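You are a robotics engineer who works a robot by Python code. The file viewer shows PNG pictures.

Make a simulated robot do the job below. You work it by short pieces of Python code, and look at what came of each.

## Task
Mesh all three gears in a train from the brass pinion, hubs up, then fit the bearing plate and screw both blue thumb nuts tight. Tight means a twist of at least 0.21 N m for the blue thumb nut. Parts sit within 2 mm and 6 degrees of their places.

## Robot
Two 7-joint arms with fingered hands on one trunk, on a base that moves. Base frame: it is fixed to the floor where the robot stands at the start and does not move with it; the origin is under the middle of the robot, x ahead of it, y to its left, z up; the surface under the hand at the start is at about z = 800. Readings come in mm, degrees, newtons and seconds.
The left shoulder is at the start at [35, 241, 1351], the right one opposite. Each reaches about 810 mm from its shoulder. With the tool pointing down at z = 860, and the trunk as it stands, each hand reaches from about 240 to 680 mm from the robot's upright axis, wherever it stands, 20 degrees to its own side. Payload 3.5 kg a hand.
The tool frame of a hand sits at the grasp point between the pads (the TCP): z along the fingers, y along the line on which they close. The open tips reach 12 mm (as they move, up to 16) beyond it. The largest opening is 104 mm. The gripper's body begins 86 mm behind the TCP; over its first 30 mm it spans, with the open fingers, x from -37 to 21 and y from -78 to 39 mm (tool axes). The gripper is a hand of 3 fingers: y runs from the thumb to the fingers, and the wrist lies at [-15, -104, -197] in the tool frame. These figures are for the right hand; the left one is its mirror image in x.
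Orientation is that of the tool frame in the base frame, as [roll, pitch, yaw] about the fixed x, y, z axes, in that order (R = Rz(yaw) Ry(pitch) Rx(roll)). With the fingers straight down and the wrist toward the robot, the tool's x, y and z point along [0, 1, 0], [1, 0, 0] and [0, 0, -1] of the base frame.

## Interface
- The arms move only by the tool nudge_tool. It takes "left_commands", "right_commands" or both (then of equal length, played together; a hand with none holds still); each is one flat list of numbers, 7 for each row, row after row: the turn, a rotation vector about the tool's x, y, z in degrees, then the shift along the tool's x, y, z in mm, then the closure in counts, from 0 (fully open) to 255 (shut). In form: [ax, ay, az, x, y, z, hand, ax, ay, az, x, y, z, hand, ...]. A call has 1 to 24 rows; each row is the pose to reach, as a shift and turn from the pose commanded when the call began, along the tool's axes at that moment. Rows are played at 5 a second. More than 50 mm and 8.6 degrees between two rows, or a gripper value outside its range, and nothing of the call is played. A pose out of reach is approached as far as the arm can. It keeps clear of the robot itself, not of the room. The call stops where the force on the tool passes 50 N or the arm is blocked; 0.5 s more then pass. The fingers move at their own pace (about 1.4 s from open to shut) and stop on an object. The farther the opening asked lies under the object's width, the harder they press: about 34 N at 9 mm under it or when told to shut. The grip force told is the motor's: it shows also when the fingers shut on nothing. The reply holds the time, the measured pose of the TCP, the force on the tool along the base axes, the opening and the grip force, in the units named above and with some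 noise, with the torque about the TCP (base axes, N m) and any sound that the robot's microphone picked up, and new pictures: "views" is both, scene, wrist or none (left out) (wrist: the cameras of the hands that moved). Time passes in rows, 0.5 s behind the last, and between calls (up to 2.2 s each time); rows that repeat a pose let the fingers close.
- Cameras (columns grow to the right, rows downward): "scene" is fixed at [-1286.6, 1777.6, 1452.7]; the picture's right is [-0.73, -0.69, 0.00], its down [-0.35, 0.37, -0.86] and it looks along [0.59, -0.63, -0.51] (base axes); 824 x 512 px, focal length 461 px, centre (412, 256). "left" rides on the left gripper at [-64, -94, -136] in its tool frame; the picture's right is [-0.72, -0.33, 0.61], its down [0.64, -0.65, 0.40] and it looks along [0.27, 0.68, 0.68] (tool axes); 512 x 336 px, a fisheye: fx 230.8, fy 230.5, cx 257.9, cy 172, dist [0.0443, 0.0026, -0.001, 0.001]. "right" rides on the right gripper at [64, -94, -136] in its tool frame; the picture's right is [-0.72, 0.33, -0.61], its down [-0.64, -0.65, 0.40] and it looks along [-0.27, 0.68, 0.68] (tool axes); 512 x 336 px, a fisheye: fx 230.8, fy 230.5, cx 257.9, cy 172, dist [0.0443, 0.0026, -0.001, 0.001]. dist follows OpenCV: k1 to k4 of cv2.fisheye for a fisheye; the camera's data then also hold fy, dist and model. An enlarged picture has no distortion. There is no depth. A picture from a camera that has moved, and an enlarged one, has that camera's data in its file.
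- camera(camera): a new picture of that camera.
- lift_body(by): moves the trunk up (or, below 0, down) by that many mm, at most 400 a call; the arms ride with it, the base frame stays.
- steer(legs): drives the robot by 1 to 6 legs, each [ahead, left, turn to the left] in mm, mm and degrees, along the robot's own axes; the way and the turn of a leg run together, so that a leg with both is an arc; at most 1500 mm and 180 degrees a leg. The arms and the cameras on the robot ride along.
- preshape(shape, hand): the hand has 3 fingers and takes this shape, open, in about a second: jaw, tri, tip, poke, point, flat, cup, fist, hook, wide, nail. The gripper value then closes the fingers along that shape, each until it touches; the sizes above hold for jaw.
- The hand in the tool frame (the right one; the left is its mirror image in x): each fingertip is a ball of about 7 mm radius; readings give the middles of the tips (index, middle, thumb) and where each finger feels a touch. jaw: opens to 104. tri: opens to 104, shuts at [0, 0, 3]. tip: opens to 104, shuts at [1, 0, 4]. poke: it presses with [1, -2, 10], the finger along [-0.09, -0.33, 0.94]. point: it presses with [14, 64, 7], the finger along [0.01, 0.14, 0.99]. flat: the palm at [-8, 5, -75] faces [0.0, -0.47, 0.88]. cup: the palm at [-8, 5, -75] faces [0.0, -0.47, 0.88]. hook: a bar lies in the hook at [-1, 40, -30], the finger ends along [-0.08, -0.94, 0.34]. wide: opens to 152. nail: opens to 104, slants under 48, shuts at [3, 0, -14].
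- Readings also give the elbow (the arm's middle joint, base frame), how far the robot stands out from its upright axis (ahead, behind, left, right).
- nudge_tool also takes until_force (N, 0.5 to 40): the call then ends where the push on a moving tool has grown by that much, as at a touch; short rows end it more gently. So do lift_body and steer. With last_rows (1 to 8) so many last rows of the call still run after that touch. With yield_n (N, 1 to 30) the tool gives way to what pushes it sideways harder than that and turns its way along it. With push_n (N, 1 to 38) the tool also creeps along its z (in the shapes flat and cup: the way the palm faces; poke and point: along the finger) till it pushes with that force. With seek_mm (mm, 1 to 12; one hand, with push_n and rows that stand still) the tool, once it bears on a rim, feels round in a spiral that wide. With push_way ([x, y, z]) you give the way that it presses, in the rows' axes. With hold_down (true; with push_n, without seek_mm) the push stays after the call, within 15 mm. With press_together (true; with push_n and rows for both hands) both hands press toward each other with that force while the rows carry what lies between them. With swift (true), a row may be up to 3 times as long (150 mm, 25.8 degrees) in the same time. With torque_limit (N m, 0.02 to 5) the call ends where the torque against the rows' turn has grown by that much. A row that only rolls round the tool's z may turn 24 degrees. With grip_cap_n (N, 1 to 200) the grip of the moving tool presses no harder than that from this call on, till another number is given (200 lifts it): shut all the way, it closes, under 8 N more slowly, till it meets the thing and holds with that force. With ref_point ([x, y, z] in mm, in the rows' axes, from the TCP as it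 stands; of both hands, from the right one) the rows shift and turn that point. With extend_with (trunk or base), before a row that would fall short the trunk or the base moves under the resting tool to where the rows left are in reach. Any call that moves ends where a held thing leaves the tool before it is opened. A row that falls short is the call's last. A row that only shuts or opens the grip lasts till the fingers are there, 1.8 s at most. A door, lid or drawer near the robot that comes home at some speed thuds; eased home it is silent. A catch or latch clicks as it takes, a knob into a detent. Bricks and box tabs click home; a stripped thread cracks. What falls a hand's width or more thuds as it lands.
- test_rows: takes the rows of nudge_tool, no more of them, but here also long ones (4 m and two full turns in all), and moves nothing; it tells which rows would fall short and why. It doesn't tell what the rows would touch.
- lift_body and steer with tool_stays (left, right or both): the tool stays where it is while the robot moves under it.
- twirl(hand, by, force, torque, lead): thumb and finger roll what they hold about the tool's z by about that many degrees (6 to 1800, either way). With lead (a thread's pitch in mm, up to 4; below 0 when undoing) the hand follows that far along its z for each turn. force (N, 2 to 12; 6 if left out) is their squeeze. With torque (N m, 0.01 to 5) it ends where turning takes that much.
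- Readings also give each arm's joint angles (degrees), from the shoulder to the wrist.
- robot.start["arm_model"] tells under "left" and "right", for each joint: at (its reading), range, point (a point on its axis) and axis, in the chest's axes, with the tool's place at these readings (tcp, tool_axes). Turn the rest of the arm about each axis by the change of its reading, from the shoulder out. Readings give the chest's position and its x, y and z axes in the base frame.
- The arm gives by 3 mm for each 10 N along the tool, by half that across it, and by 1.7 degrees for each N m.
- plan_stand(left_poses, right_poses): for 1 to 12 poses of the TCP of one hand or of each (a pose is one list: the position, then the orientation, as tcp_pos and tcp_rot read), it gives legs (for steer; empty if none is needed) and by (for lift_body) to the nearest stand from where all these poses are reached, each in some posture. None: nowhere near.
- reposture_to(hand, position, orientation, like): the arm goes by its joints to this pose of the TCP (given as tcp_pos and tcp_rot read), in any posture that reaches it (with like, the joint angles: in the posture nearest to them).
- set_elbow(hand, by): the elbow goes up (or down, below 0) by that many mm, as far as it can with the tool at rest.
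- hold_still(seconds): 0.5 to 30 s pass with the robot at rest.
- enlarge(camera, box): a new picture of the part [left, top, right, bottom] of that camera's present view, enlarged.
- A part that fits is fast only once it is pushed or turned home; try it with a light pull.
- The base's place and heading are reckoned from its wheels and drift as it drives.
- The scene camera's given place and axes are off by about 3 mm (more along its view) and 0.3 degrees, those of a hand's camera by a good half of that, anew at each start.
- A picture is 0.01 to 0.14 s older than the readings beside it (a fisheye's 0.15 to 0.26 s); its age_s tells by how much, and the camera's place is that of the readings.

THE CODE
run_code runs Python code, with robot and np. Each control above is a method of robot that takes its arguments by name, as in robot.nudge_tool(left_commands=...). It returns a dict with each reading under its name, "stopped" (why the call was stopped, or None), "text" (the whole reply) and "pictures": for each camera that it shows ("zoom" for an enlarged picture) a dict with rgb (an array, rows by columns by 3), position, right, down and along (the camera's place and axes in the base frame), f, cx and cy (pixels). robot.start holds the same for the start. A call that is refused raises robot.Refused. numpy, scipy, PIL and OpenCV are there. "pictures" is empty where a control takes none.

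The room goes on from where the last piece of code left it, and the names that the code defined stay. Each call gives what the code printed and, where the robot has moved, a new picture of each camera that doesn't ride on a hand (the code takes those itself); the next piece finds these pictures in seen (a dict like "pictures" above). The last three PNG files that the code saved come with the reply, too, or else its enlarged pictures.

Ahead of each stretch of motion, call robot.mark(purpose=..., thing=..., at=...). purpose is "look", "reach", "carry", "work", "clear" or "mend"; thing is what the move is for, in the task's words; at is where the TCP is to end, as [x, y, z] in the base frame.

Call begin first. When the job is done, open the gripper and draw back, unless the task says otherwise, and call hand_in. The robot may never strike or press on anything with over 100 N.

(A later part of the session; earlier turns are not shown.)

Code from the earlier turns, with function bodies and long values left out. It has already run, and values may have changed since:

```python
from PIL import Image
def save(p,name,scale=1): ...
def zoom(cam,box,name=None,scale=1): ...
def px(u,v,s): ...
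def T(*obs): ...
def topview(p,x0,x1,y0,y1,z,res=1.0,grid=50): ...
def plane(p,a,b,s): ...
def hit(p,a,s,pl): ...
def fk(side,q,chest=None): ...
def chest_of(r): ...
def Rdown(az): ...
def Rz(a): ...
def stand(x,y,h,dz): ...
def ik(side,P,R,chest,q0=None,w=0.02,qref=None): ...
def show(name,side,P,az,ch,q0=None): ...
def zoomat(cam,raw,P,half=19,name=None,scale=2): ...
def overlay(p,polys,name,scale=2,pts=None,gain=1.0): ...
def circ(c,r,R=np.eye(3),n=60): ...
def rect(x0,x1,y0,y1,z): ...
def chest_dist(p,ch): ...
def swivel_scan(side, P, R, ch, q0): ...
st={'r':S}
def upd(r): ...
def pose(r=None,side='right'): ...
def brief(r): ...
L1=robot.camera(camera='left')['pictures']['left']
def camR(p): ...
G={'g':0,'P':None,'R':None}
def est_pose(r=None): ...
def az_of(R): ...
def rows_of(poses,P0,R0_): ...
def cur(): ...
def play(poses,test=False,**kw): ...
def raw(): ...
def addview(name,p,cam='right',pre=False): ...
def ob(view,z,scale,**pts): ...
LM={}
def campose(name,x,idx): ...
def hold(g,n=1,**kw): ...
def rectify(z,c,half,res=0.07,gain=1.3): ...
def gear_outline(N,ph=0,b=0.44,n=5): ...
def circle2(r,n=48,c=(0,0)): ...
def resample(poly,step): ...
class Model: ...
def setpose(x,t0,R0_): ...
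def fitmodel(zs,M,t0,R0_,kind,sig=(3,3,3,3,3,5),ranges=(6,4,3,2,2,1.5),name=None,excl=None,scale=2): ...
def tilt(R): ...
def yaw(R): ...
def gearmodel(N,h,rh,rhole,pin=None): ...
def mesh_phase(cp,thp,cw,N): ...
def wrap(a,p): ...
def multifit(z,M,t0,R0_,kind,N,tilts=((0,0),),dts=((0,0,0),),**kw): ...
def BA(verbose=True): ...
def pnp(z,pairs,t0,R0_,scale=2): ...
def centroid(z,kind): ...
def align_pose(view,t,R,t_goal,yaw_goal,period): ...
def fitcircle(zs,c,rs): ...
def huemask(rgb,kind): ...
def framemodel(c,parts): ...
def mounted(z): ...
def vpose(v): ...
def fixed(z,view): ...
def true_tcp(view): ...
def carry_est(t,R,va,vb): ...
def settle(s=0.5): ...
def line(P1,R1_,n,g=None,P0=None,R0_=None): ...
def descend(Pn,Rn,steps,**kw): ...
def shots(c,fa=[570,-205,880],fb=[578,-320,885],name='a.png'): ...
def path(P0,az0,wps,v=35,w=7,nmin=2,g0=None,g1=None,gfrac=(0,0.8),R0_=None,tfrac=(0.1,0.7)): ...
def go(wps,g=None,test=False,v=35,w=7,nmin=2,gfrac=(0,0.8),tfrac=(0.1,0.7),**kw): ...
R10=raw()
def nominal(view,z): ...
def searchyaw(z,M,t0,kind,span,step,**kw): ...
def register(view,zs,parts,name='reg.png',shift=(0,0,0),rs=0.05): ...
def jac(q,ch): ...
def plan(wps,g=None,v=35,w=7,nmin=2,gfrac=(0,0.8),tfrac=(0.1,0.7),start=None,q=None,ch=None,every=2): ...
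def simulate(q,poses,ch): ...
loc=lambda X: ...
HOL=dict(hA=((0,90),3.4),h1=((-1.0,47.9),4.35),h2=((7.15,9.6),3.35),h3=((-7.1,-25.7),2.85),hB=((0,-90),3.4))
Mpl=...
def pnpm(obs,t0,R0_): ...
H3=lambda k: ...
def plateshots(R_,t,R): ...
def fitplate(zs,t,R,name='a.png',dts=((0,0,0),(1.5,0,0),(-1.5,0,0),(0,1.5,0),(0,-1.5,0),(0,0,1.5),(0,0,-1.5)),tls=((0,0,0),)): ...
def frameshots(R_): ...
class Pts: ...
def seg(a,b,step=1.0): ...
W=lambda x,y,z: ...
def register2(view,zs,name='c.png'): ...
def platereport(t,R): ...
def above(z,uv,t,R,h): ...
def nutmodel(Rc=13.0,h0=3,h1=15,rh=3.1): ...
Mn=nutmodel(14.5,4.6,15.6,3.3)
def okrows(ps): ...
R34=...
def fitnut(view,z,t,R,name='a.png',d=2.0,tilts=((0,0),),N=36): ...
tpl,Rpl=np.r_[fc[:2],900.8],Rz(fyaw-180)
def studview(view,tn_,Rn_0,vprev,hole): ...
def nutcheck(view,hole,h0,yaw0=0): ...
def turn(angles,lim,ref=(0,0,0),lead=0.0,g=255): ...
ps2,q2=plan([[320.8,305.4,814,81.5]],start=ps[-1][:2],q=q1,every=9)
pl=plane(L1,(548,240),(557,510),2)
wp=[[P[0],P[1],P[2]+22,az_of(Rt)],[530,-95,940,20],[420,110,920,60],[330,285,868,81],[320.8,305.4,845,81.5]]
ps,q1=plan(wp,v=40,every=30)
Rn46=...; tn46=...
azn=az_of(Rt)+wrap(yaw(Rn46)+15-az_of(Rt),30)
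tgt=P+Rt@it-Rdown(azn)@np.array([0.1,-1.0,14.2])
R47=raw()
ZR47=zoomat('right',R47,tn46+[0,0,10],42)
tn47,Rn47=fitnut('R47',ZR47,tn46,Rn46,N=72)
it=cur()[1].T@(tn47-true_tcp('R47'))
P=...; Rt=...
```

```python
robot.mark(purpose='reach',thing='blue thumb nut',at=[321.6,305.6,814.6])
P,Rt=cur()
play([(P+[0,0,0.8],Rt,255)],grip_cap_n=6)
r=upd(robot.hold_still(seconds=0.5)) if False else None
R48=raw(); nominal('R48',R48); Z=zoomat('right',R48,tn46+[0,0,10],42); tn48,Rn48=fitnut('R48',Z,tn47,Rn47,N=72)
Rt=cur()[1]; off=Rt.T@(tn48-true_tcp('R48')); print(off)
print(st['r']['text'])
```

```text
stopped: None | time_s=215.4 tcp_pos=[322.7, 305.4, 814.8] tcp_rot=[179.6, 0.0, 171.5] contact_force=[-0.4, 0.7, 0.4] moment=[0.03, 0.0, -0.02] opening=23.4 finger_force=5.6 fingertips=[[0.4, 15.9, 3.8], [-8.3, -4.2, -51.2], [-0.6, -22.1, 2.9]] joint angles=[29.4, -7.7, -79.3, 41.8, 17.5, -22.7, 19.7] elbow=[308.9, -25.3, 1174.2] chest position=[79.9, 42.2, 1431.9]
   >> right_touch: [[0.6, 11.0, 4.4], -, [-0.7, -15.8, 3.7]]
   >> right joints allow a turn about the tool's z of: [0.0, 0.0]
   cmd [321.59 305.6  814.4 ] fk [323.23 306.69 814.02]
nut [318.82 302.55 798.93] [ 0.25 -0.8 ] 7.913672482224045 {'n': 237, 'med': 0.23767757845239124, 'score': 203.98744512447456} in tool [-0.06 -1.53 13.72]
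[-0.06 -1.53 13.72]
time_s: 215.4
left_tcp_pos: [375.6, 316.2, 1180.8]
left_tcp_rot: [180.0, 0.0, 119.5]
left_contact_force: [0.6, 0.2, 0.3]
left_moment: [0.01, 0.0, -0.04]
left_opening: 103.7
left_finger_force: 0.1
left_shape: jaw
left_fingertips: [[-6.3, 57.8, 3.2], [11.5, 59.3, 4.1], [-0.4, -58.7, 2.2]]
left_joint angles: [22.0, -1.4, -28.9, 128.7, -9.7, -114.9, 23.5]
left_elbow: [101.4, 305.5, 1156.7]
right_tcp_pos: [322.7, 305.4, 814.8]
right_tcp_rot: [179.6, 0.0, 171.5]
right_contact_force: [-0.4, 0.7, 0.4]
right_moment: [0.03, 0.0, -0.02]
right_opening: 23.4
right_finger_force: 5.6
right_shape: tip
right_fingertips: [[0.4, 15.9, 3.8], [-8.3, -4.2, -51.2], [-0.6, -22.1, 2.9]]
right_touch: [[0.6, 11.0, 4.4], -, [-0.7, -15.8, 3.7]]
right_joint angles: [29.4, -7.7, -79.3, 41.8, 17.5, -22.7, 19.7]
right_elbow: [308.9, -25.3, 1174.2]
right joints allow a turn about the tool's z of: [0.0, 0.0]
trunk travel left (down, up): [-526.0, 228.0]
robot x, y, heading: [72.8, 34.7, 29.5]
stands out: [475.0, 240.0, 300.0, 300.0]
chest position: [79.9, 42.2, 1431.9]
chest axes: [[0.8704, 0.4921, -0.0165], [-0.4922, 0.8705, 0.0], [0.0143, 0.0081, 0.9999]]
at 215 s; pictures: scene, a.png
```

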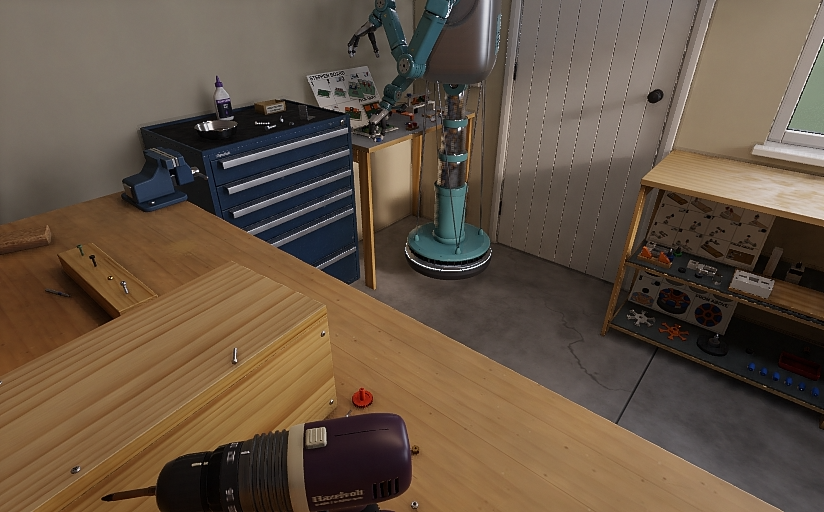

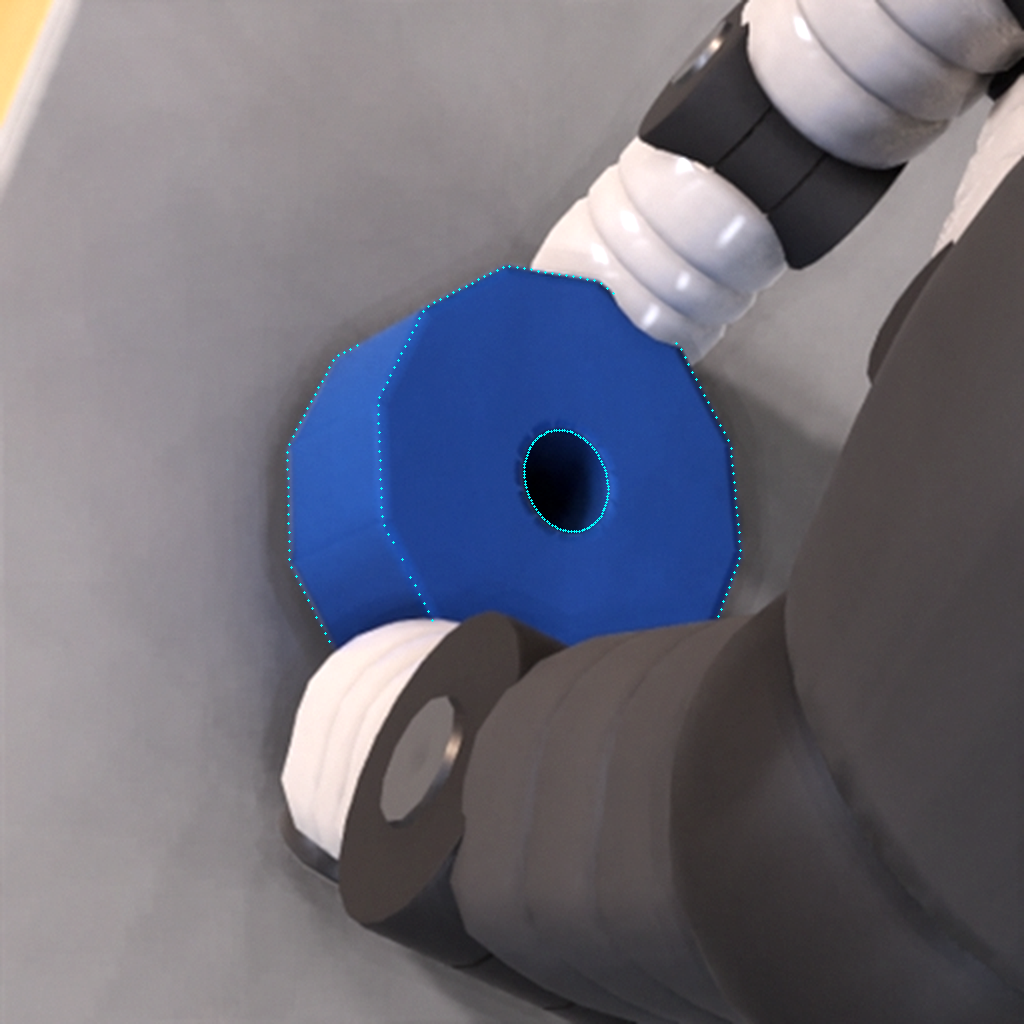

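```python
x,y,z=cur()[0]
for az in (-10,-25,5):
    tgt=LM['studB']+[4.3,-1.8,1.9+9]-Rdown(az)@off
    print(az,tgt)
    ps,q=plan([[x+1,y-2,842,81],[440,100,915,52],[515,-170,945,max(az,8)+5],[575,-335,945,az+2],[*tgt,az]],v=42)
    okrows(ps)
```

```text
-10 [ 590.7  -361.85  937.1 ]
rows 22
   [322. 305. 832.] 81 [ 29.  -4. -78.  51.  16. -29.  21.] elbow [ 319.  -42. 1171.] chest 62
   [339. 279. 870.] 76 [ 27.   5. -74.  71.  10. -41.  28.] elbow [ 337.  -89. 1162.] chest 93
   [384. 207. 895.] 66 [ 22.  19. -69.  90.   7. -48.  35.] elbow [ 353. -166. 1162.] chest 150
   [430. 123. 911.] 55 [ 16.  33. -62. 102.   4. -51.  43.] elbow [ 357. -242. 1177.] chest 210
   [458.  48. 924.] 44 [  8.  43. -55. 111.   2. -52.  52.] elbow [ 350. -300. 1201.] chest 256
   [478. -29. 935.] 33 [ -1.  54. -47. 116.  -1. -52.  64.] elbow [ 340. -352. 1236.] chest 296
   [ 497. -108.  943.] 22 [-12.  64. -39. 118.  -4. -49.  79.] elbow [ 335. -392. 1281.] chest 328
   [ 520. -186.  945.] 11 [-22.  73. -31. 115.  -6. -45.  95.] elbow [ 340. -414. 1328.] chest 350
   [ 545. -263.  945.] 0 [-32.  81. -26. 108.  -7. -39. 113.] elbow [ 351. -420. 1366.] chest 361
   [ 574. -334.  945.] -8 [-36.  85. -24.  98.  -7. -32. 124.] elbow [ 362. -419. 1387.] chest 365
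   [ 589. -360.  938.] -10 [-34.  83. -24.  91.  -5. -27. 121.] elbow [ 357. -420. 1376.] chest 363
   [ 591. -362.  937.] -10 [-33.  83. -25.  91.  -4. -26. 121.] elbow [ 356. -420. 1375.] chest 363
max step 50.2 5.8 22
-25 [ 590.59 -362.23  937.1 ]
rows 23
   [322. 305. 832.] 81 [ 29.  -4. -78.  51.  16. -29.  21.] elbow [ 319.  -42. 1171.] chest 62
   [339. 279. 870.] 76 [ 27.   5. -74.  71.  10. -41.  28.] elbow [ 337.  -89. 1162.] chest 93
   [384. 207. 895.] 66 [ 22.  19. -69.  90.   7. -49.  35.] elbow [ 353. -166. 1162.] chest 150
   [430. 122. 911.] 55 [ 16.  33. -62. 102.   4. -51.  43.] elbow [ 357. -242. 1177.] chest 210
   [458.  47. 924.] 45 [  8.  44. -55. 111.   2. -52.  52.] elbow [ 350. -301. 1202.] chest 257
   [479. -33. 935.] 34 [ -1.  55. -47. 116.  -1. -50.  64.] elbow [ 342. -355. 1240.] chest 300
   [ 499. -112.  943.] 22 [-12.  65. -39. 118.  -4. -48.  79.] elbow [ 337. -394. 1286.] chest 331
   [ 519. -184.  945.] 10 [-22.  73. -32. 115.  -6. -46.  95.] elbow [ 339. -413. 1326.] chest 349
   [ 539. -246.  945.] -5 [-28.  77. -27. 111.  -3. -47. 109.] elbow [ 344. -419. 1348.] chest 356
   [ 562. -305.  945.] -19 [-31.  80. -24. 105.   3. -47. 118.] elbow [ 350. -420. 1363.] chest 360
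   [ 584. -352.  941.] -24 [-31.  81. -23.  96.   8. -41. 119.] elbow [ 353. -419. 1366.] chest 361
   [ 591. -362.  937.] -25 [-30.  80. -24.  93.   9. -39. 117.] elbow [ 351. -419. 1361.] chest 360
max step 50.3 7.9 23
5 [ 590.7  -361.45  937.1 ]
rows 22
   [322. 305. 832.] 81 [ 29.  -4. -78.  51.  16. -29.  21.] elbow [ 319.  -42. 1171.] chest 62
   [339. 279. 870.] 76 [ 27.   5. -74.  71.  10. -41.  28.] elbow [ 337.  -89. 1162.] chest 93
   [384. 207. 895.] 66 [ 22.  19. -69.  90.   7. -48.  35.] elbow [ 353. -166. 1162.] chest 150
   [430. 123. 911.] 55 [ 16.  33. -62. 102.   4. -51.  43.] elbow [ 357. -242. 1177.] chest 210
   [457.  48. 924.] 44 [  8.  43. -54. 111.   1. -53.  52.] elbow [ 349. -300. 1200.] chest 255
   [478. -29. 935.] 31 [ -2.  53. -46. 116.  -2. -54.  66.] elbow [ 337. -350. 1231.] chest 293
   [ 497. -108.  943.] 19 [-12.  63. -38. 118.  -4. -52.  80.] elbow [ 332. -390. 1276.] chest 325
   [ 520. -185.  945.] 12 [-23.  73. -31. 115.  -6. -44.  95.] elbow [ 340. -414. 1329.] chest 350
   [ 545. -263.  945.] 10 [-34.  83. -26. 106. -14. -31. 113.] elbow [ 356. -420. 1376.] chest 363
   [ 574. -333.  945.] 7 [-42.  87. -21.  94. -28. -21. 134.] elbow [ 365. -418. 1395.] chest 366
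   [ 589. -359.  938.] 5 [-38.  83. -22.  87. -27. -15. 132.] elbow [ 356. -421. 1380.] chest 364
   [ 591. -361.  937.] 5 [-38.  83. -22.  86. -27. -14. 131.] elbow [ 355. -421. 1378.] chest 364
max step 50.2 6.7 22
at 215 s; pictures: none, as the robot has not moved
```

```python
ch=chest_of(st['r'])
az=-12
tgt=LM['studB']+[4.3,-1.8,1.9+9]-Rdown(az)@off
def swivel(q,P_,R_,dz):
    q=np.array(q,float); z0=fk('right',q,ch)[2][3][2]
    for it in range(400):
        p,R,J=jac(q,ch); n=np.linalg.svd(J)[2][-1]
        e0=fk('right',q,ch)[2][3][2]; e1=fk('right',q+n*0.5,ch)[2][3][2]
        if (e1-e0)*dz<0: n=-n
        q=simulate(q+n*0.7,[(P_,R_,0)],ch)[0][0]
        if abs(fk('right',q,ch)[2][3][2]-z0)>=abs(dz): break
    return q
for mid in ([462,30,928,38],[485,-60,938,25]):
    ps1,q1=plan([[x+1,y-2,842,81],[425,125,912,55],mid],v=42,every=30)
    for dz in (-30,-50,-70):
        q2=swivel(q1,ps1[-1][0],ps1[-1][1],dz); el=fk('right',q2,ch)[2][3]; print('dz',dz,np.round(q2),np.round(el),round(chest_dist(el,ch)))
        plan([[515,-170,945,10],[575,-335,945,az+2],[*tgt,az]],v=42,start=ps1[-1][:2],q=q2,every=30)
```

```text
rows 12
   [322. 305. 832.] 82 [ 29.  -4. -78.  51.  16. -29.  21.] elbow [ 318.  -42. 1171.] chest 62
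   [462.  30. 928.] 38 [  5.  45. -52. 113.  -1. -55.  57.] elbow [ 341. -311. 1203.] chest 261
dz -30 [ -7.  34. -33. 113.   0. -55.  39.] [ 280. -300. 1172.] 221
rows 13
   [466.  14. 930.] 36 [-10.  36. -31. 114.  -0. -55.  41.] elbow [ 276. -310. 1177.] chest 229
   [ 591. -362.  937.] -12 [-41.  57.  11.  91.  21. -33.  65.] elbow [ 266. -423. 1295.] chest 322
dz -50 [-14.  23. -21. 113.   2. -55.  22.] [ 228. -274. 1152.] 173
rows 13
   [466.  14. 930.] 36 [-16.  24. -19. 114.   2. -55.  24.] elbow [ 223. -283. 1156.] chest 178
   [ 591. -362.  937.] -12 [-34.  41.  23.  91.  27. -40.  37.] elbow [ 227. -389. 1236.] chest 272
dz -70 [-19.   1.  -3. 113.   4. -57.  -7.] [ 153. -196. 1138.] 68
rows 13
   [466.  14. 930.] 36 [-20.   1.  -1. 114.   4. -57.  -6.] elbow [ 148. -201. 1139.] chest 71
   [ 591. -362.  937.] -12 [-19.  21.  41.  91.  26. -52.   5.] elbow [ 212. -303. 1166.] chest 191
rows 14
   [322. 305. 832.] 81 [ 29.  -4. -78.  51.  16. -29.  21.] elbow [ 319.  -42. 1171.] chest 62
   [485. -60. 938.] 25 [ -6.  56. -43. 118.  -4. -54.  72.] elbow [ 333. -367. 1246.] chest 305
dz -30 [-17.  46. -26. 118.  -1. -53.  56.] [ 281. -360. 1216.] 274
rows 11
   [489. -76. 939.] 23 [-19.  47. -24. 118.  -1. -53.  58.] elbow [ 279. -368. 1223.] chest 280
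   [ 591. -362.  937.] -12 [-43.  63.   6.  91.  17. -31.  77.] elbow [ 285. -428. 1316.] chest 336
dz -50 [-21.  38. -17. 118.   1. -53.  44.] [ 246. -346. 1196.] 244
rows 11
   [489. -76. 939.] 23 [-23.  39. -15. 118.   1. -53.  45.] elbow [ 242. -353. 1202.] chest 249
   [ 591. -362.  937.] -12 [-40.  52.  15.  91.  23. -35.  56.] elbow [ 253. -416. 1278.] chest 309
dz -70 [-24.  28.  -8. 118.   3. -54.  30.] [ 207. -319. 1176.] 202
rows 11
   [489. -76. 939.] 23 [-26.  28.  -6. 118.   4. -53.  31.] elbow [ 203. -326. 1180.] chest 206
   [ 591. -362.  937.] -12 [-34.  41.  23.  91.  27. -40.  38.] elbow [ 227. -389. 1237.] chest 273
at 215 s; pictures: none, as the robot has not moved
```

```python
robot.mark(purpose='carry',thing='blue thumb nut',at=[float(v) for v in tgt])
ps,q1=plan([[x+1,y-2,842,81],[425,125,912,55],[462,30,928,38]],v=40,every=30)
if okrows(ps):
    r=play(ps)
    if not r['stopped']:
        r=upd(robot.set_elbow(hand='right',by=-58)); brief(r); G['P']=None
        print(cur()[0],az_of(cur()[1]))
        ps,q=plan([[515,-170,945,10],[575,-335,945,az+2],[*tgt,az]],v=40); okrows(ps)
```

```text
rows 12
   [322. 305. 832.] 82 [ 29.  -4. -78.  51.  16. -29.  21.] elbow [ 318.  -42. 1171.] chest 62
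   [462.  30. 928.] 38 [  5.  45. -52. 113.  -1. -55.  57.] elbow [ 341. -311. 1203.] chest 261
max step 48.0 5.9 12
stopped: None | time_s=218.1 tcp_pos=[461.6, 29.5, 926.6] tcp_rot=[179.6, -0.2, 127.6] contact_force=[-0.6, 0.1, 0.1] moment=[0.04, -0.04, -0.02] opening=21.7 finger_force=6.6 fingertips=[[0.4, 15.9, 3.8], [-7.9, -3.0, -59.4], [-0.1, -21.6, 3.2]] joint angles=[5.7, 45.0, -53.2, 112.8, -2.3, -54.9, 59.6] elbow=[346.7, -311.6, 1204.5] chest position=[79.9, 42.1, 1431.5]
   >> right_touch: [[1.2, 10.4, 4.1], -, [-1.8, -15.8, 3.3]]
   >> right joints allow a turn about the tool's z of: [110.0, -50.0]
   cmd [462.  30. 928.] fk [461.23  30.97 927.1 ]
stopped: None | time_s=219.4 tcp_pos=[461.0, 29.8, 927.0] tcp_rot=[179.7, -0.2, 127.7] contact_force=[-0.1, 0.2, 0.3] moment=[-0.01, 0.0, -0.02] opening=21.7 finger_force=5.9 fingertips=[[0.4, 15.9, 3.8], [-7.9, -3.0, -59.4], [-0.1, -21.6, 3.2]] joint angles=[-14.9, 20.9, -19.1, 112.8, 1.6, -54.8, 20.5] elbow=[219.6, -272.0, 1150.7] chest position=[80.3, 40.9, 1431.4]
   >> right_touch: [[-0.1, 11.4, 4.2], -, [-1.5, -15.5, 3.8]]
[461.21  29.57 926.93] 37.698952795005624
rows 14
   [465.  15. 929.] 36 [-17.  22. -17. 114.   2. -55.  22.] elbow [ 215. -278. 1153.] chest 169
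   [481. -51. 937.] 26 [-24.  25.  -8. 118.   3. -54.  27.] elbow [ 198. -309. 1169.] chest 188
   [ 501. -124.  944.] 16 [-30.  27.   3. 119.   7. -52.  31.] elbow [ 186. -337. 1188.] chest 206
   [ 523. -196.  945.] 7 [-34.  30.  12. 115.  12. -50.  34.] elbow [ 182. -356. 1204.] chest 221
   [ 548. -269.  945.] -3 [-36.  32.  20. 108.  17. -47.  36.] elbow [ 188. -369. 1215.] chest 235
   [ 575. -335.  945.] -10 [-35.  37.  25.  99.  23. -44.  36.] elbow [ 207. -381. 1226.] chest 255
   [ 589. -360.  938.] -12 [-33.  39.  25.  92.  26. -42.  35.] elbow [ 222. -383. 1228.] chest 264
   [ 591. -362.  937.] -12 [-33.  39.  25.  91.  27. -41.  34.] elbow [ 223. -384. 1228.] chest 265
max step 38.3 5.2 14
at 219 s; pictures: scene
```

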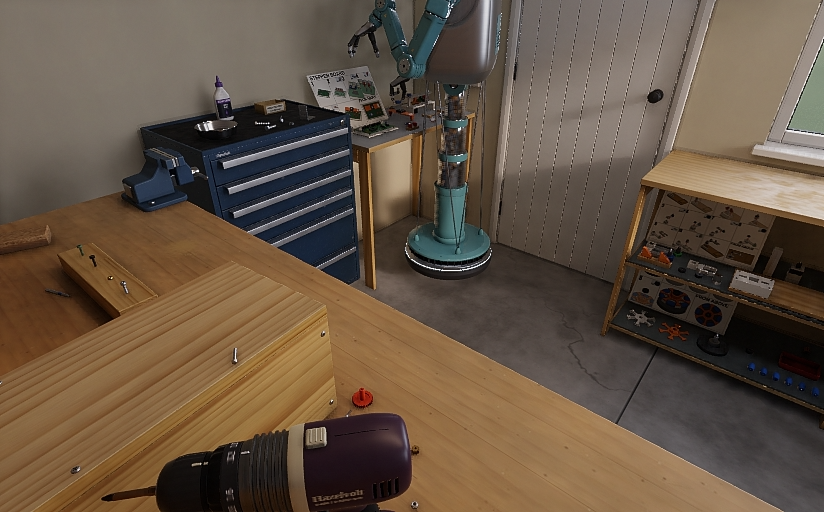

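```python
r=play(ps+ps[-1:])
tn49,Rn49,h49,Z=studview('R49',tn48,Rn48,'R48','hA')
save(R_['rgb'],'c.png') if False else None
```

```text
stopped: None | time_s=222.5 tcp_pos=[591.9, -362.5, 936.5] tcp_rot=[-179.9, 0.1, 78.0] contact_force=[-0.3, 0.8, -0.3] moment=[0.01, 0.04, -0.01] opening=22.3 finger_force=6.0 fingertips=[[0.4, 15.9, 3.8], [-7.9, -3.0, -59.4], [-0.1, -21.6, 3.2]] joint angles=[-31.6, 38.2, 25.3, 90.8, 27.1, -42.1, 32.3] elbow=[224.7, -376.2, 1223.4] chest position=[80.7, 40.6, 1431.4]
   >> right_touch: [[1.0, 11.4, 4.4], -, [0.2, -14.7, 3.1]]
   >> right joints allow a turn about the tool's z of: [150.0, -20.0]
   cmd [ 590.69 -361.9   937.1 ] fk [ 593.24 -362.62  936.18]
nut [ 589.28 -358.48  921.19] [0.3  0.07] -85.86145626958408 {'n': 220, 'med': 0.24383469686210738, 'score': 188.22011080359687} in tool [ 0.89 -1.56 14.86]
plate [ 582.83 -271.    900.77] [-0.    0.13] -177.00775087249986 {'n': 570, 'med': 0.24070788378990482, 'score': 436.79453027806517}
nut - hole at plate top [ 1.75  2.4  20.21]
at 223 s; pictures: scene, b.png, a.png
```

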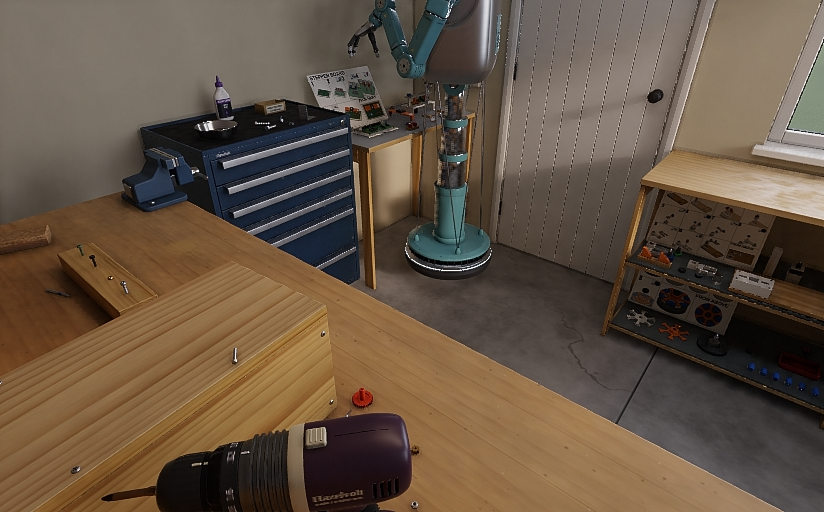

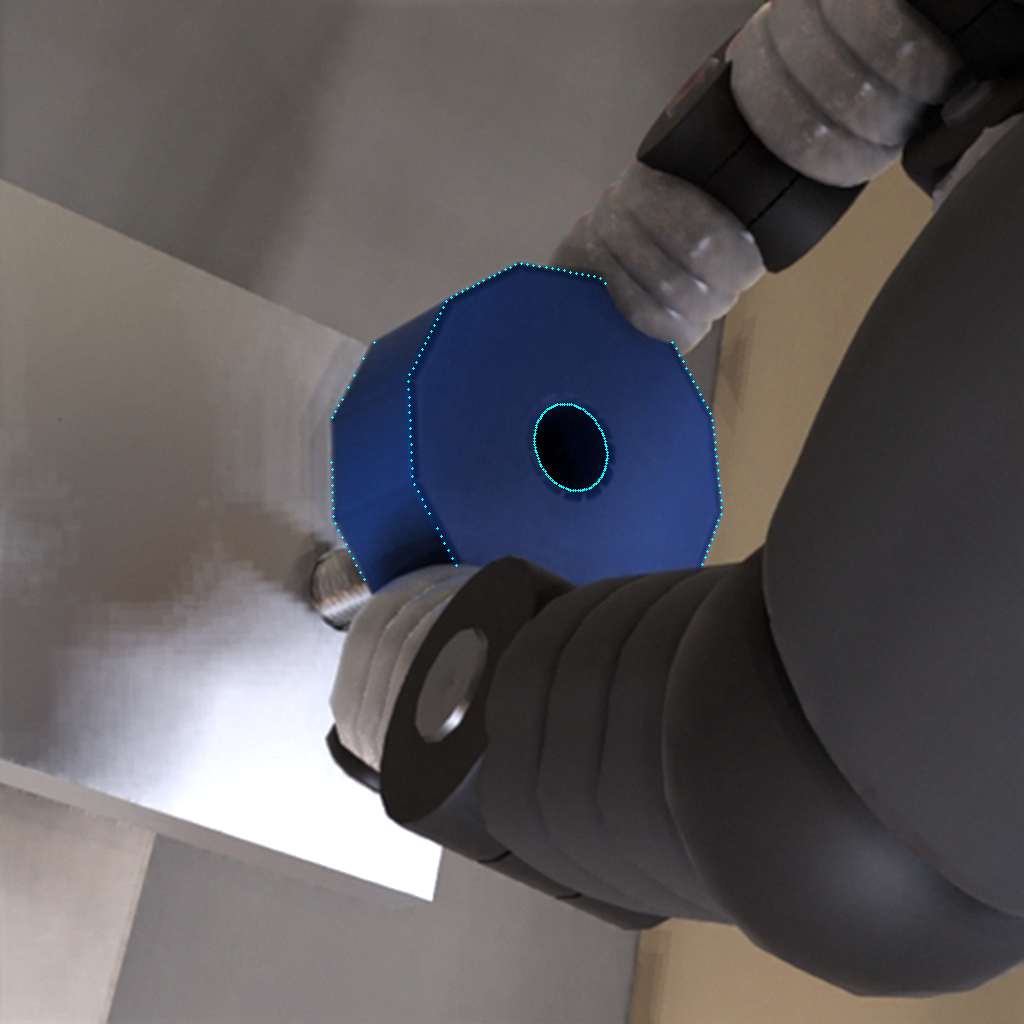

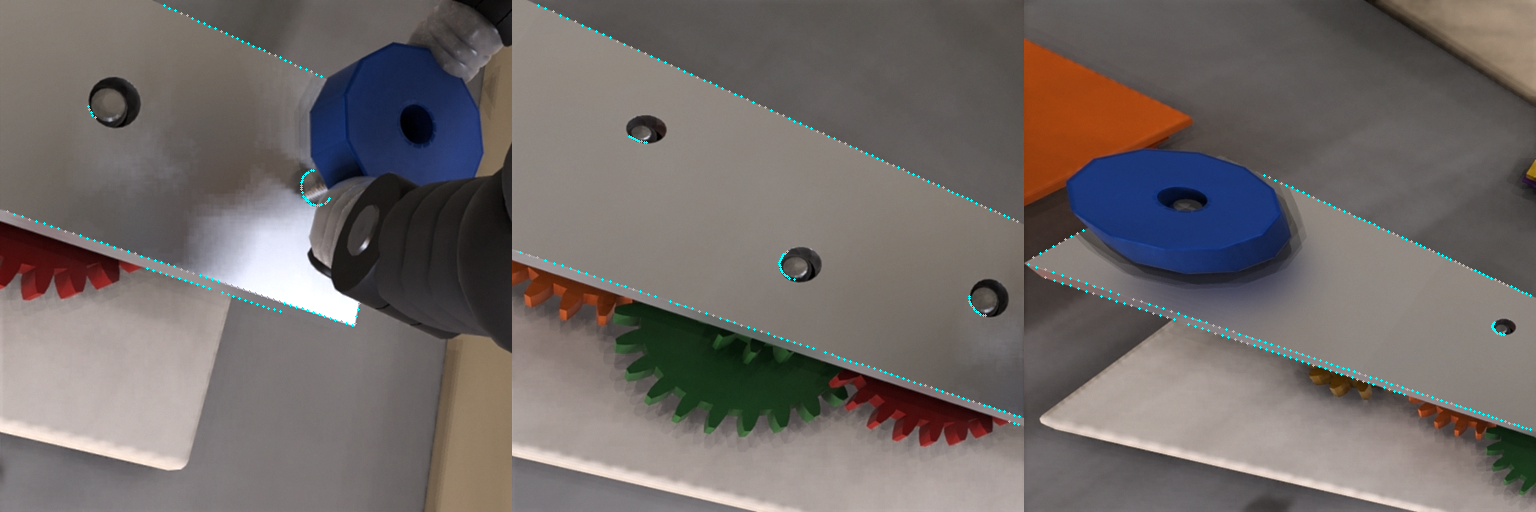

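```python
P,Rt=cur()
Pn=P+np.array([-2.3,-1.9,-6.0])
ps=line(Pn,Rt,3); r=play(ps+ps[-1:])
tn50,Rn50,h50,Z=studview('R50',tn49,Rn49,'R49','hA')
```

```text
stopped: None | time_s=223.4 tcp_pos=[589.9, -363.0, 929.5] tcp_rot=[-180.0, 0.1, 78.1] contact_force=[0.0, 0.3, 0.5] moment=[0.01, -0.02, 0.0] opening=22.3 finger_force=6.1 fingertips=[[0.4, 15.9, 3.8], [-7.9, -3.0, -59.4], [-0.1, -21.6, 3.2]] joint angles=[-31.6, 37.8, 25.0, 90.0, 27.0, -40.9, 32.0] elbow=[219.7, -378.6, 1223.8] chest position=[80.7, 40.6, 1431.4]
   >> right_touch: [[1.4, 11.7, 4.5], -, [0.4, -15.5, 2.8]]
   >> right joints allow a turn about the tool's z of: [150.0, -20.0]
   cmd [ 588.39 -363.8   931.1 ] fk [ 591.12 -363.57  931.05]
nut [ 587.07 -361.4   915.04] [0.29 0.43] -85.22616268865755 {'n': 227, 'med': 0.25219871004701455, 'score': 187.44464596470868} in tool [ 0.41 -1.27 15.01]
plate [ 580.84 -269.8   900.77] [0.18 0.09] -176.8825937749922 {'n': 552, 'med': 0.18697699411100627, 'score': 435.76872215656476}
nut - hole at plate top [ 1.34 -1.73 14.14]
at 223 s; pictures: scene, b.png, a.png
```

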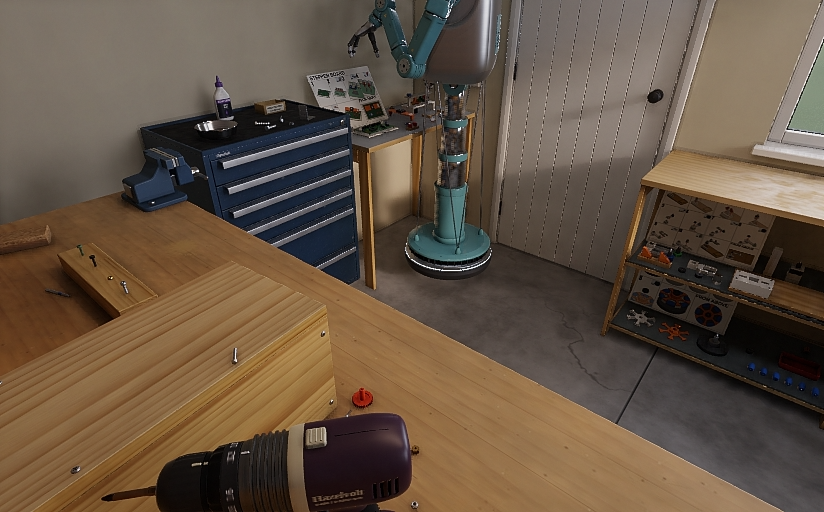

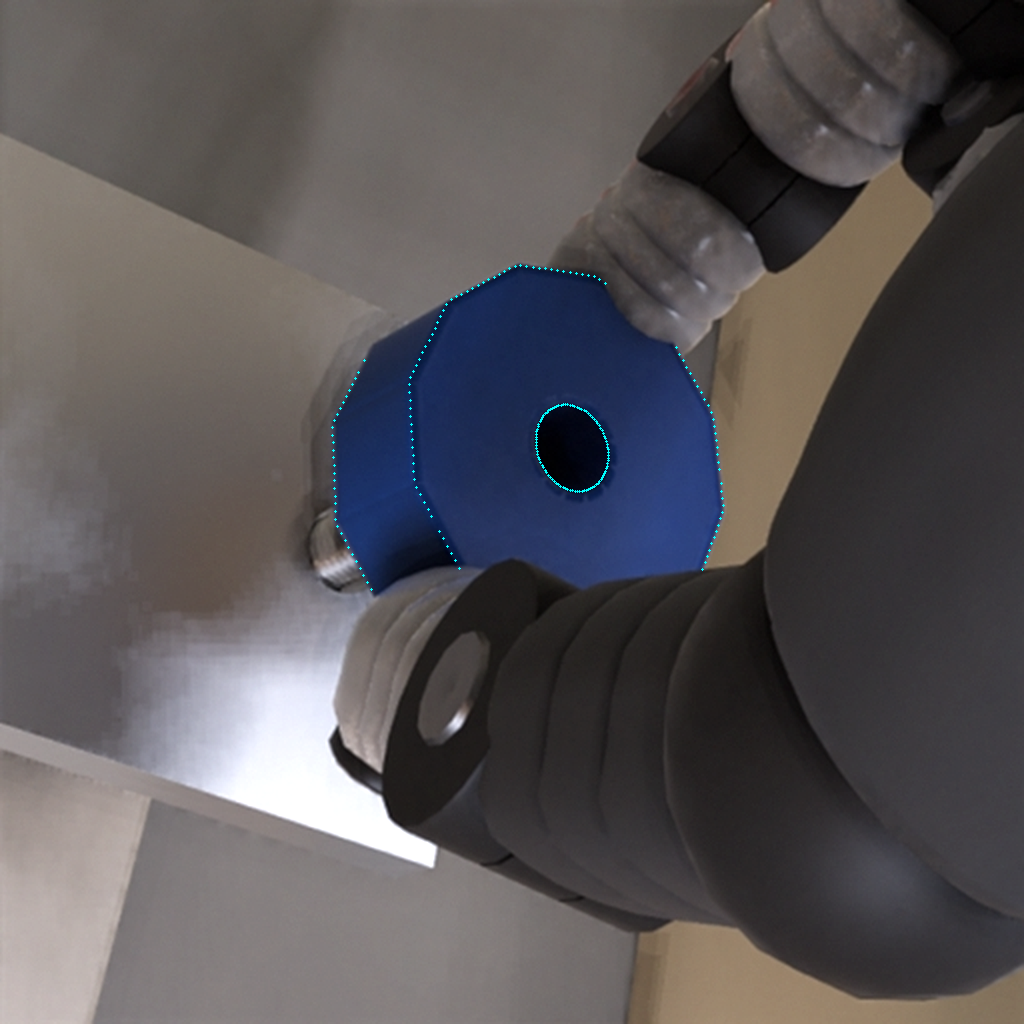

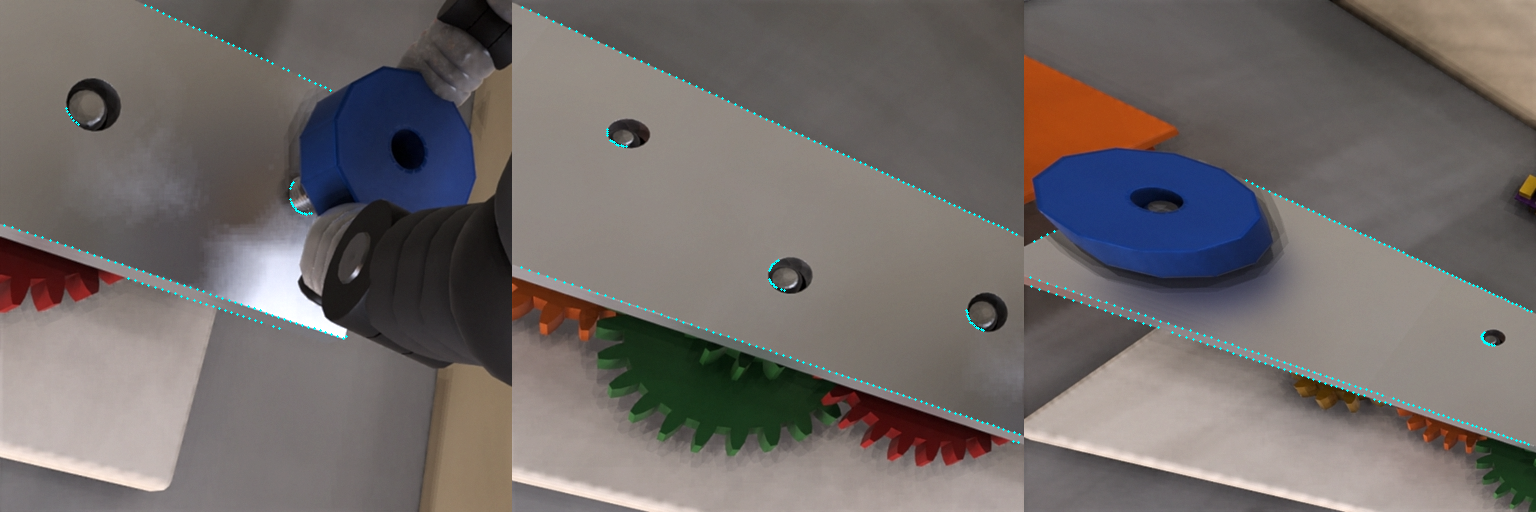

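```python
print(HOL, tpl, yaw(Rpl))
```

```text
{'hA': ((0, 90), 3.4), 'h1': ((-1.0, 47.9), 4.35), 'h2': ((7.15, 9.6), 3.35), 'h3': ((-7.1, -25.7), 2.85), 'hB': ((0, -90), 3.4)} [ 579.88 -270.    900.8 ] -176.8290971573362
at 223 s; pictures: none, as the robot has not moved
```

```python
R51=raw(); nominal('R51',R51)
cs=[((8,85,0),50),((0,10,0),55),((0,-70,0),55)]
Zp=[zoomat('right',R51,tpl+Rpl@np.array(c),h) for c,h in cs]
zs=[fixed(z,'R51') for z in Zp]
res=[]
for d in [(0,0,0),(2,0,0),(-2,0,0),(0,2,0),(0,-2,0),(0,0,2),(1,0,-2),(2,2,0),(3,0,2),(3,-2,0),(4,-1,0),(4,-2,-1),(2,-2,-1)]:
    b=fitmodel(zs,Mpl,tpl+np.array(d),Rpl,'frame',ranges=(10,7,5,3,2),sig=(5,5,5,3,3,3))
    b=fitmodel(zs,Mpl,b[0],b[1],'frame',ranges=(3,2,1.5,1.5),sig=(8,8,8,8,8,8))
    print(d,b[0],tilt(b[1]),round(yaw(b[1]),2),b[2], b[0]+b[1]@[0,90,0]); res.append(b)
b=max(res,key=lambda b:b[2]['score']); tp_,Rp_=b[0],b[1]
def C(c,r,z=0): a=np.linspace(0,2*np.pi,60); return tp_+np.stack([c[0]+r*np.cos(a),c[1]+r*np.sin(a),0*a+z],1)@Rp_.T
polys=[C(*HOL[k]) for k in HOL]+[C((0,90),2.9,11.2)]
outs=[]
for c,h in (((0,88,0),28),((-1,47.9,0),24),((7,9.6,0),24),((-7,-25.7,0),24)):
    z=fixed(zoomat('right',R51,tp_+Rp_@np.array(c),h),'R51')
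    outs.append(overlay(z,polys,'t.png',scale=1.5,gain=1.3))
Image.fromarray(np.concatenate([np.concatenate(outs[:2],1),np.concatenate(outs[2:],1)],0)).save('a.png'); import os; os.remove('t.png')
```

```text
(0, 0, 0) [ 579.68 -270.7   902.53] [-0.85 -2.19] -175.69 {'n': 430, 'med': 0.21660064803878357, 'score': 287.4253601769171} [ 586.49 -360.38  899.2 ]
(2, 0, 0) [ 580.84 -269.79  900.78] [0.19 0.12] -176.89 {'n': 570, 'med': 0.18443951804555808, 'score': 449.62069636420375} [ 585.72 -359.66  900.95]
(-2, 0, 0) [ 580.83 -269.8   900.79] [0.2  0.11] -176.89 {'n': 570, 'med': 0.20256375119237957, 'score': 449.3942169958333} [ 585.72 -359.66  900.95]
(0, 2, 0) [ 580.83 -269.8   900.79] [0.2  0.11] -176.89 {'n': 570, 'med': 0.19224709689491304, 'score': 449.74545386029456} [ 585.72 -359.66  900.94]
(0, -2, 0) [ 580.83 -269.79  900.79] [0.2  0.11] -176.89 {'n': 570, 'med': 0.18785675786321135, 'score': 449.82025700755634} [ 585.72 -359.66  900.95]
(0, 0, 2) [ 580.83 -269.8   900.79] [0.2  0.11] -176.89 {'n': 570, 'med': 0.20344633777982113, 'score': 449.6707602835531} [ 585.72 -359.66  900.95]
(1, 0, -2) [ 579.69 -270.7   902.51] [-0.83 -2.19] -175.69 {'n': 429, 'med': 0.23405831489821785, 'score': 286.10458267676586} [ 586.5  -360.38  899.19]
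(2, 2, 0) [ 580.83 -269.8   900.79] [0.19 0.11] -176.89 {'n': 569, 'med': 0.19162591455255243, 'score': 449.6327664019897} [ 585.72 -359.66  900.95]
(3, 0, 2) [ 581.09 -269.69  900.09] [-0.43 -0.3 ] -176.74 {'n': 565, 'med': 0.21265020353413674, 'score': 437.919284374845} [ 586.21 -359.55  899.66]
(3, -2, 0) [ 580.83 -269.8   900.78] [0.19 0.11] -176.89 {'n': 570, 'med': 0.18233140854006305, 'score': 449.7428292752877} [ 585.72 -359.66  900.95]
(4, -1, 0) [ 582.38 -271.26  901.17] [7.12 0.49] -176.92 {'n': 431, 'med': 0.016294473079419593, 'score': 344.5509066522449} [ 587.23 -361.13  901.33]
(4, -2, -1) [ 583.77 -272.24  894.04] [-4.66 -2.66] -175.75 {'n': 438, 'med': 0.16148245521383128, 'score': 291.8042275045199} [ 590.75 -361.9   890.44]
(2, -2, -1) [ 580.83 -269.79  900.79] [0.2  0.11] -176.89 {'n': 568, 'med': 0.20514059556630893, 'score': 448.3660105705236} [ 585.71 -359.66  900.95]
at 223 s; pictures: a.png
```

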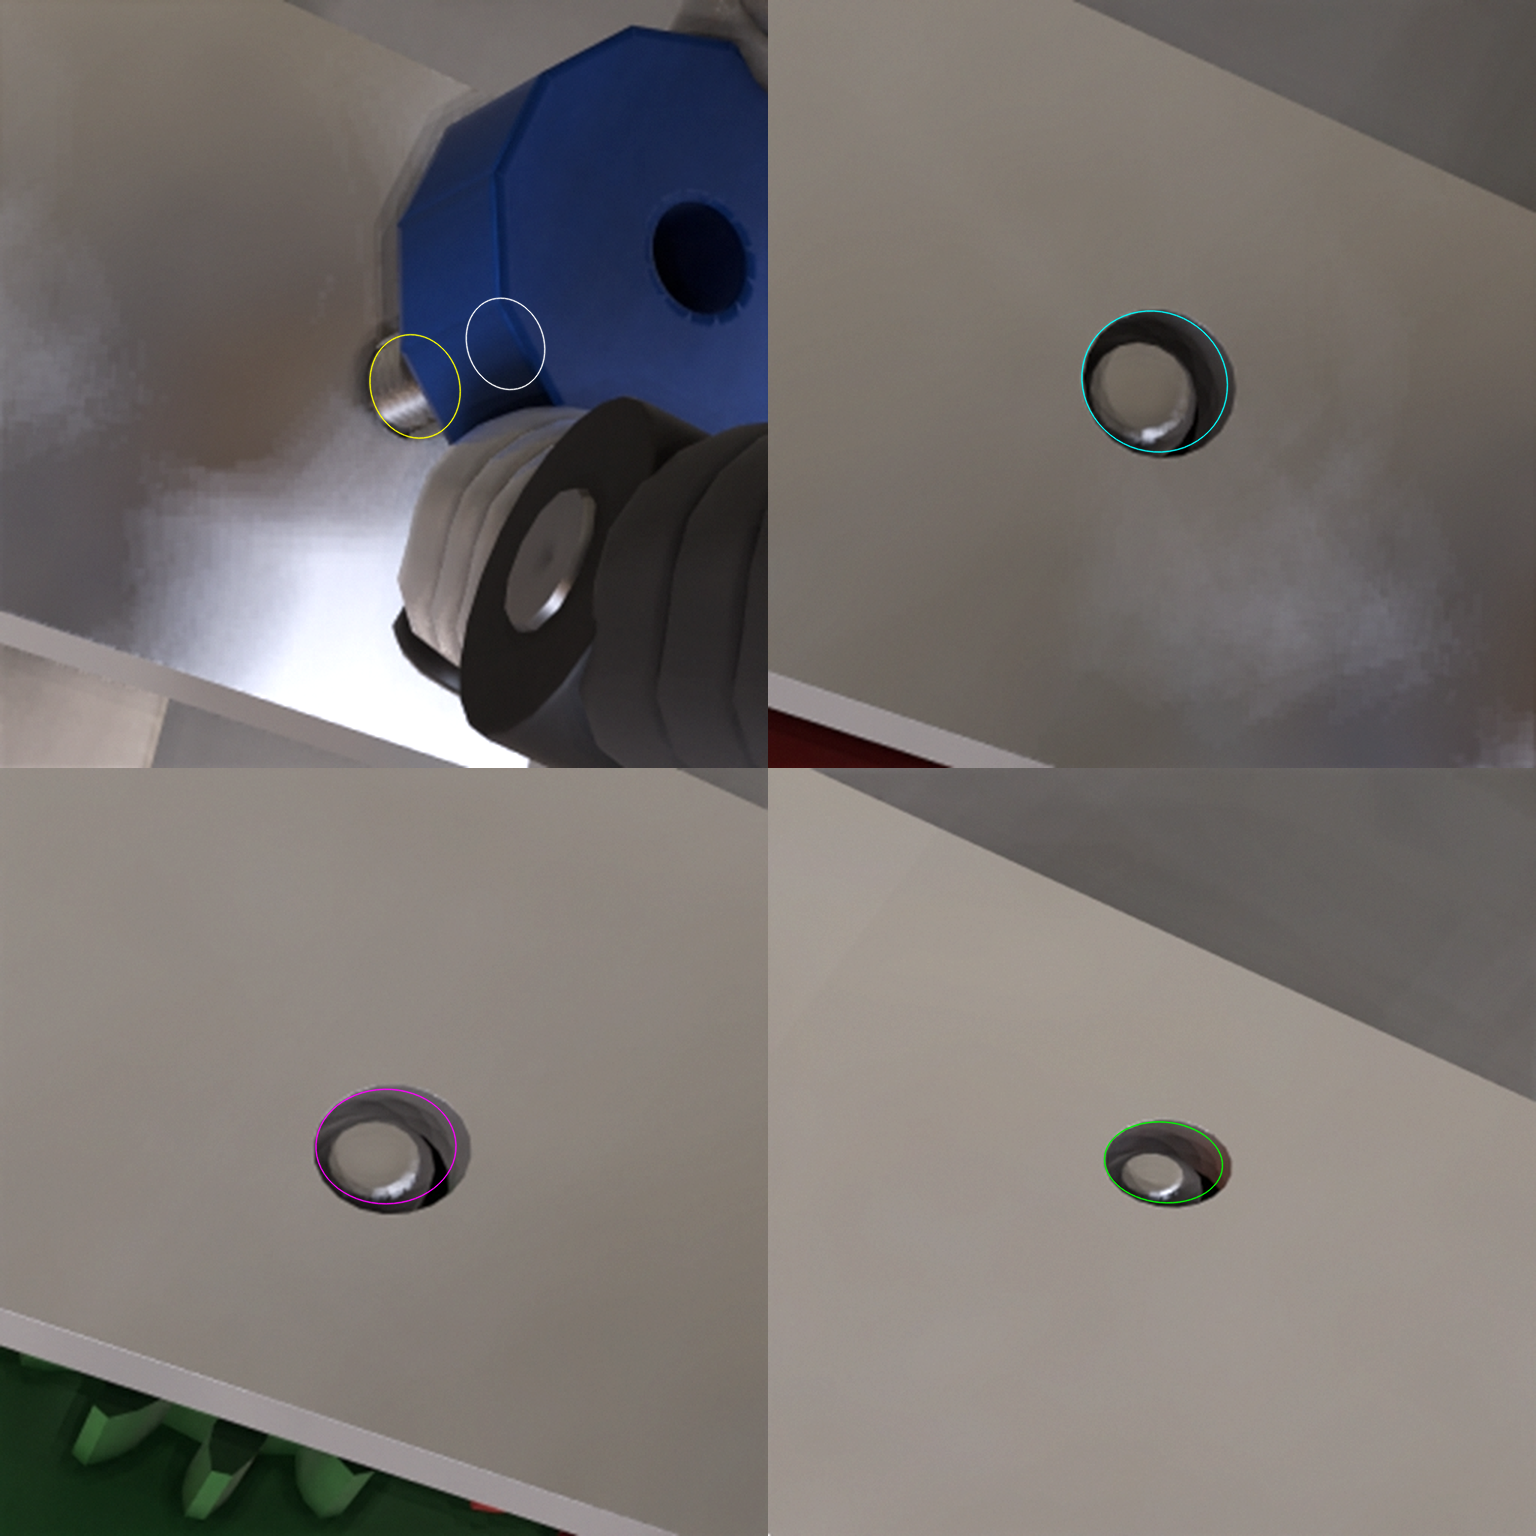

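```python
P,Rt=cur()
Pn=P+np.array([-1.9,2.0,-1.0])
ps=line(Pn,Rt,2); r=play(ps+ps[-1:])
tn52,Rn52,h52,Z=studview('R52',tn50,Rn50,'R50','hA')
```

```text
stopped: None | time_s=224.1 tcp_pos=[588.0, -362.4, 929.5] tcp_rot=[-180.0, 0.1, 78.0] contact_force=[-0.1, -0.2, 0.2] moment=[0.04, -0.04, 0.01] opening=22.3 finger_force=6.0 fingertips=[[0.4, 15.9, 3.8], [-7.9, -3.0, -59.4], [-0.1, -21.6, 3.2]] joint angles=[-31.8, 37.4, 25.0, 90.4, 26.5, -41.1, 32.2] elbow=[219.3, -377.2, 1218.9] chest position=[80.7, 40.6, 1431.4]
   >> right_touch: [[0.6, 11.6, 4.0], -, [-0.5, -15.3, 3.2]]
   >> right joints allow a turn about the tool's z of: [150.0, -20.0]
   cmd [ 586.49 -361.8   930.1 ] fk [ 588.35 -362.43  929.78]
nut [ 585.87 -358.41  914.72] [0.13 0.32] -85.53451903787834 {'n': 228, 'med': 0.2551913717775813, 'score': 184.15309510392507} in tool [ 0.72 -1.23 15.33]
plate [ 581.74 -267.39  902.89] [-0.07 -0.24] -176.87516790728301 {'n': 523, 'med': 0.10619862778106676, 'score': 408.12662792402307}
nut - hole at plate top [-0.78 -1.15 12.2 ]
at 224 s; pictures: scene, b.png, a.png
```

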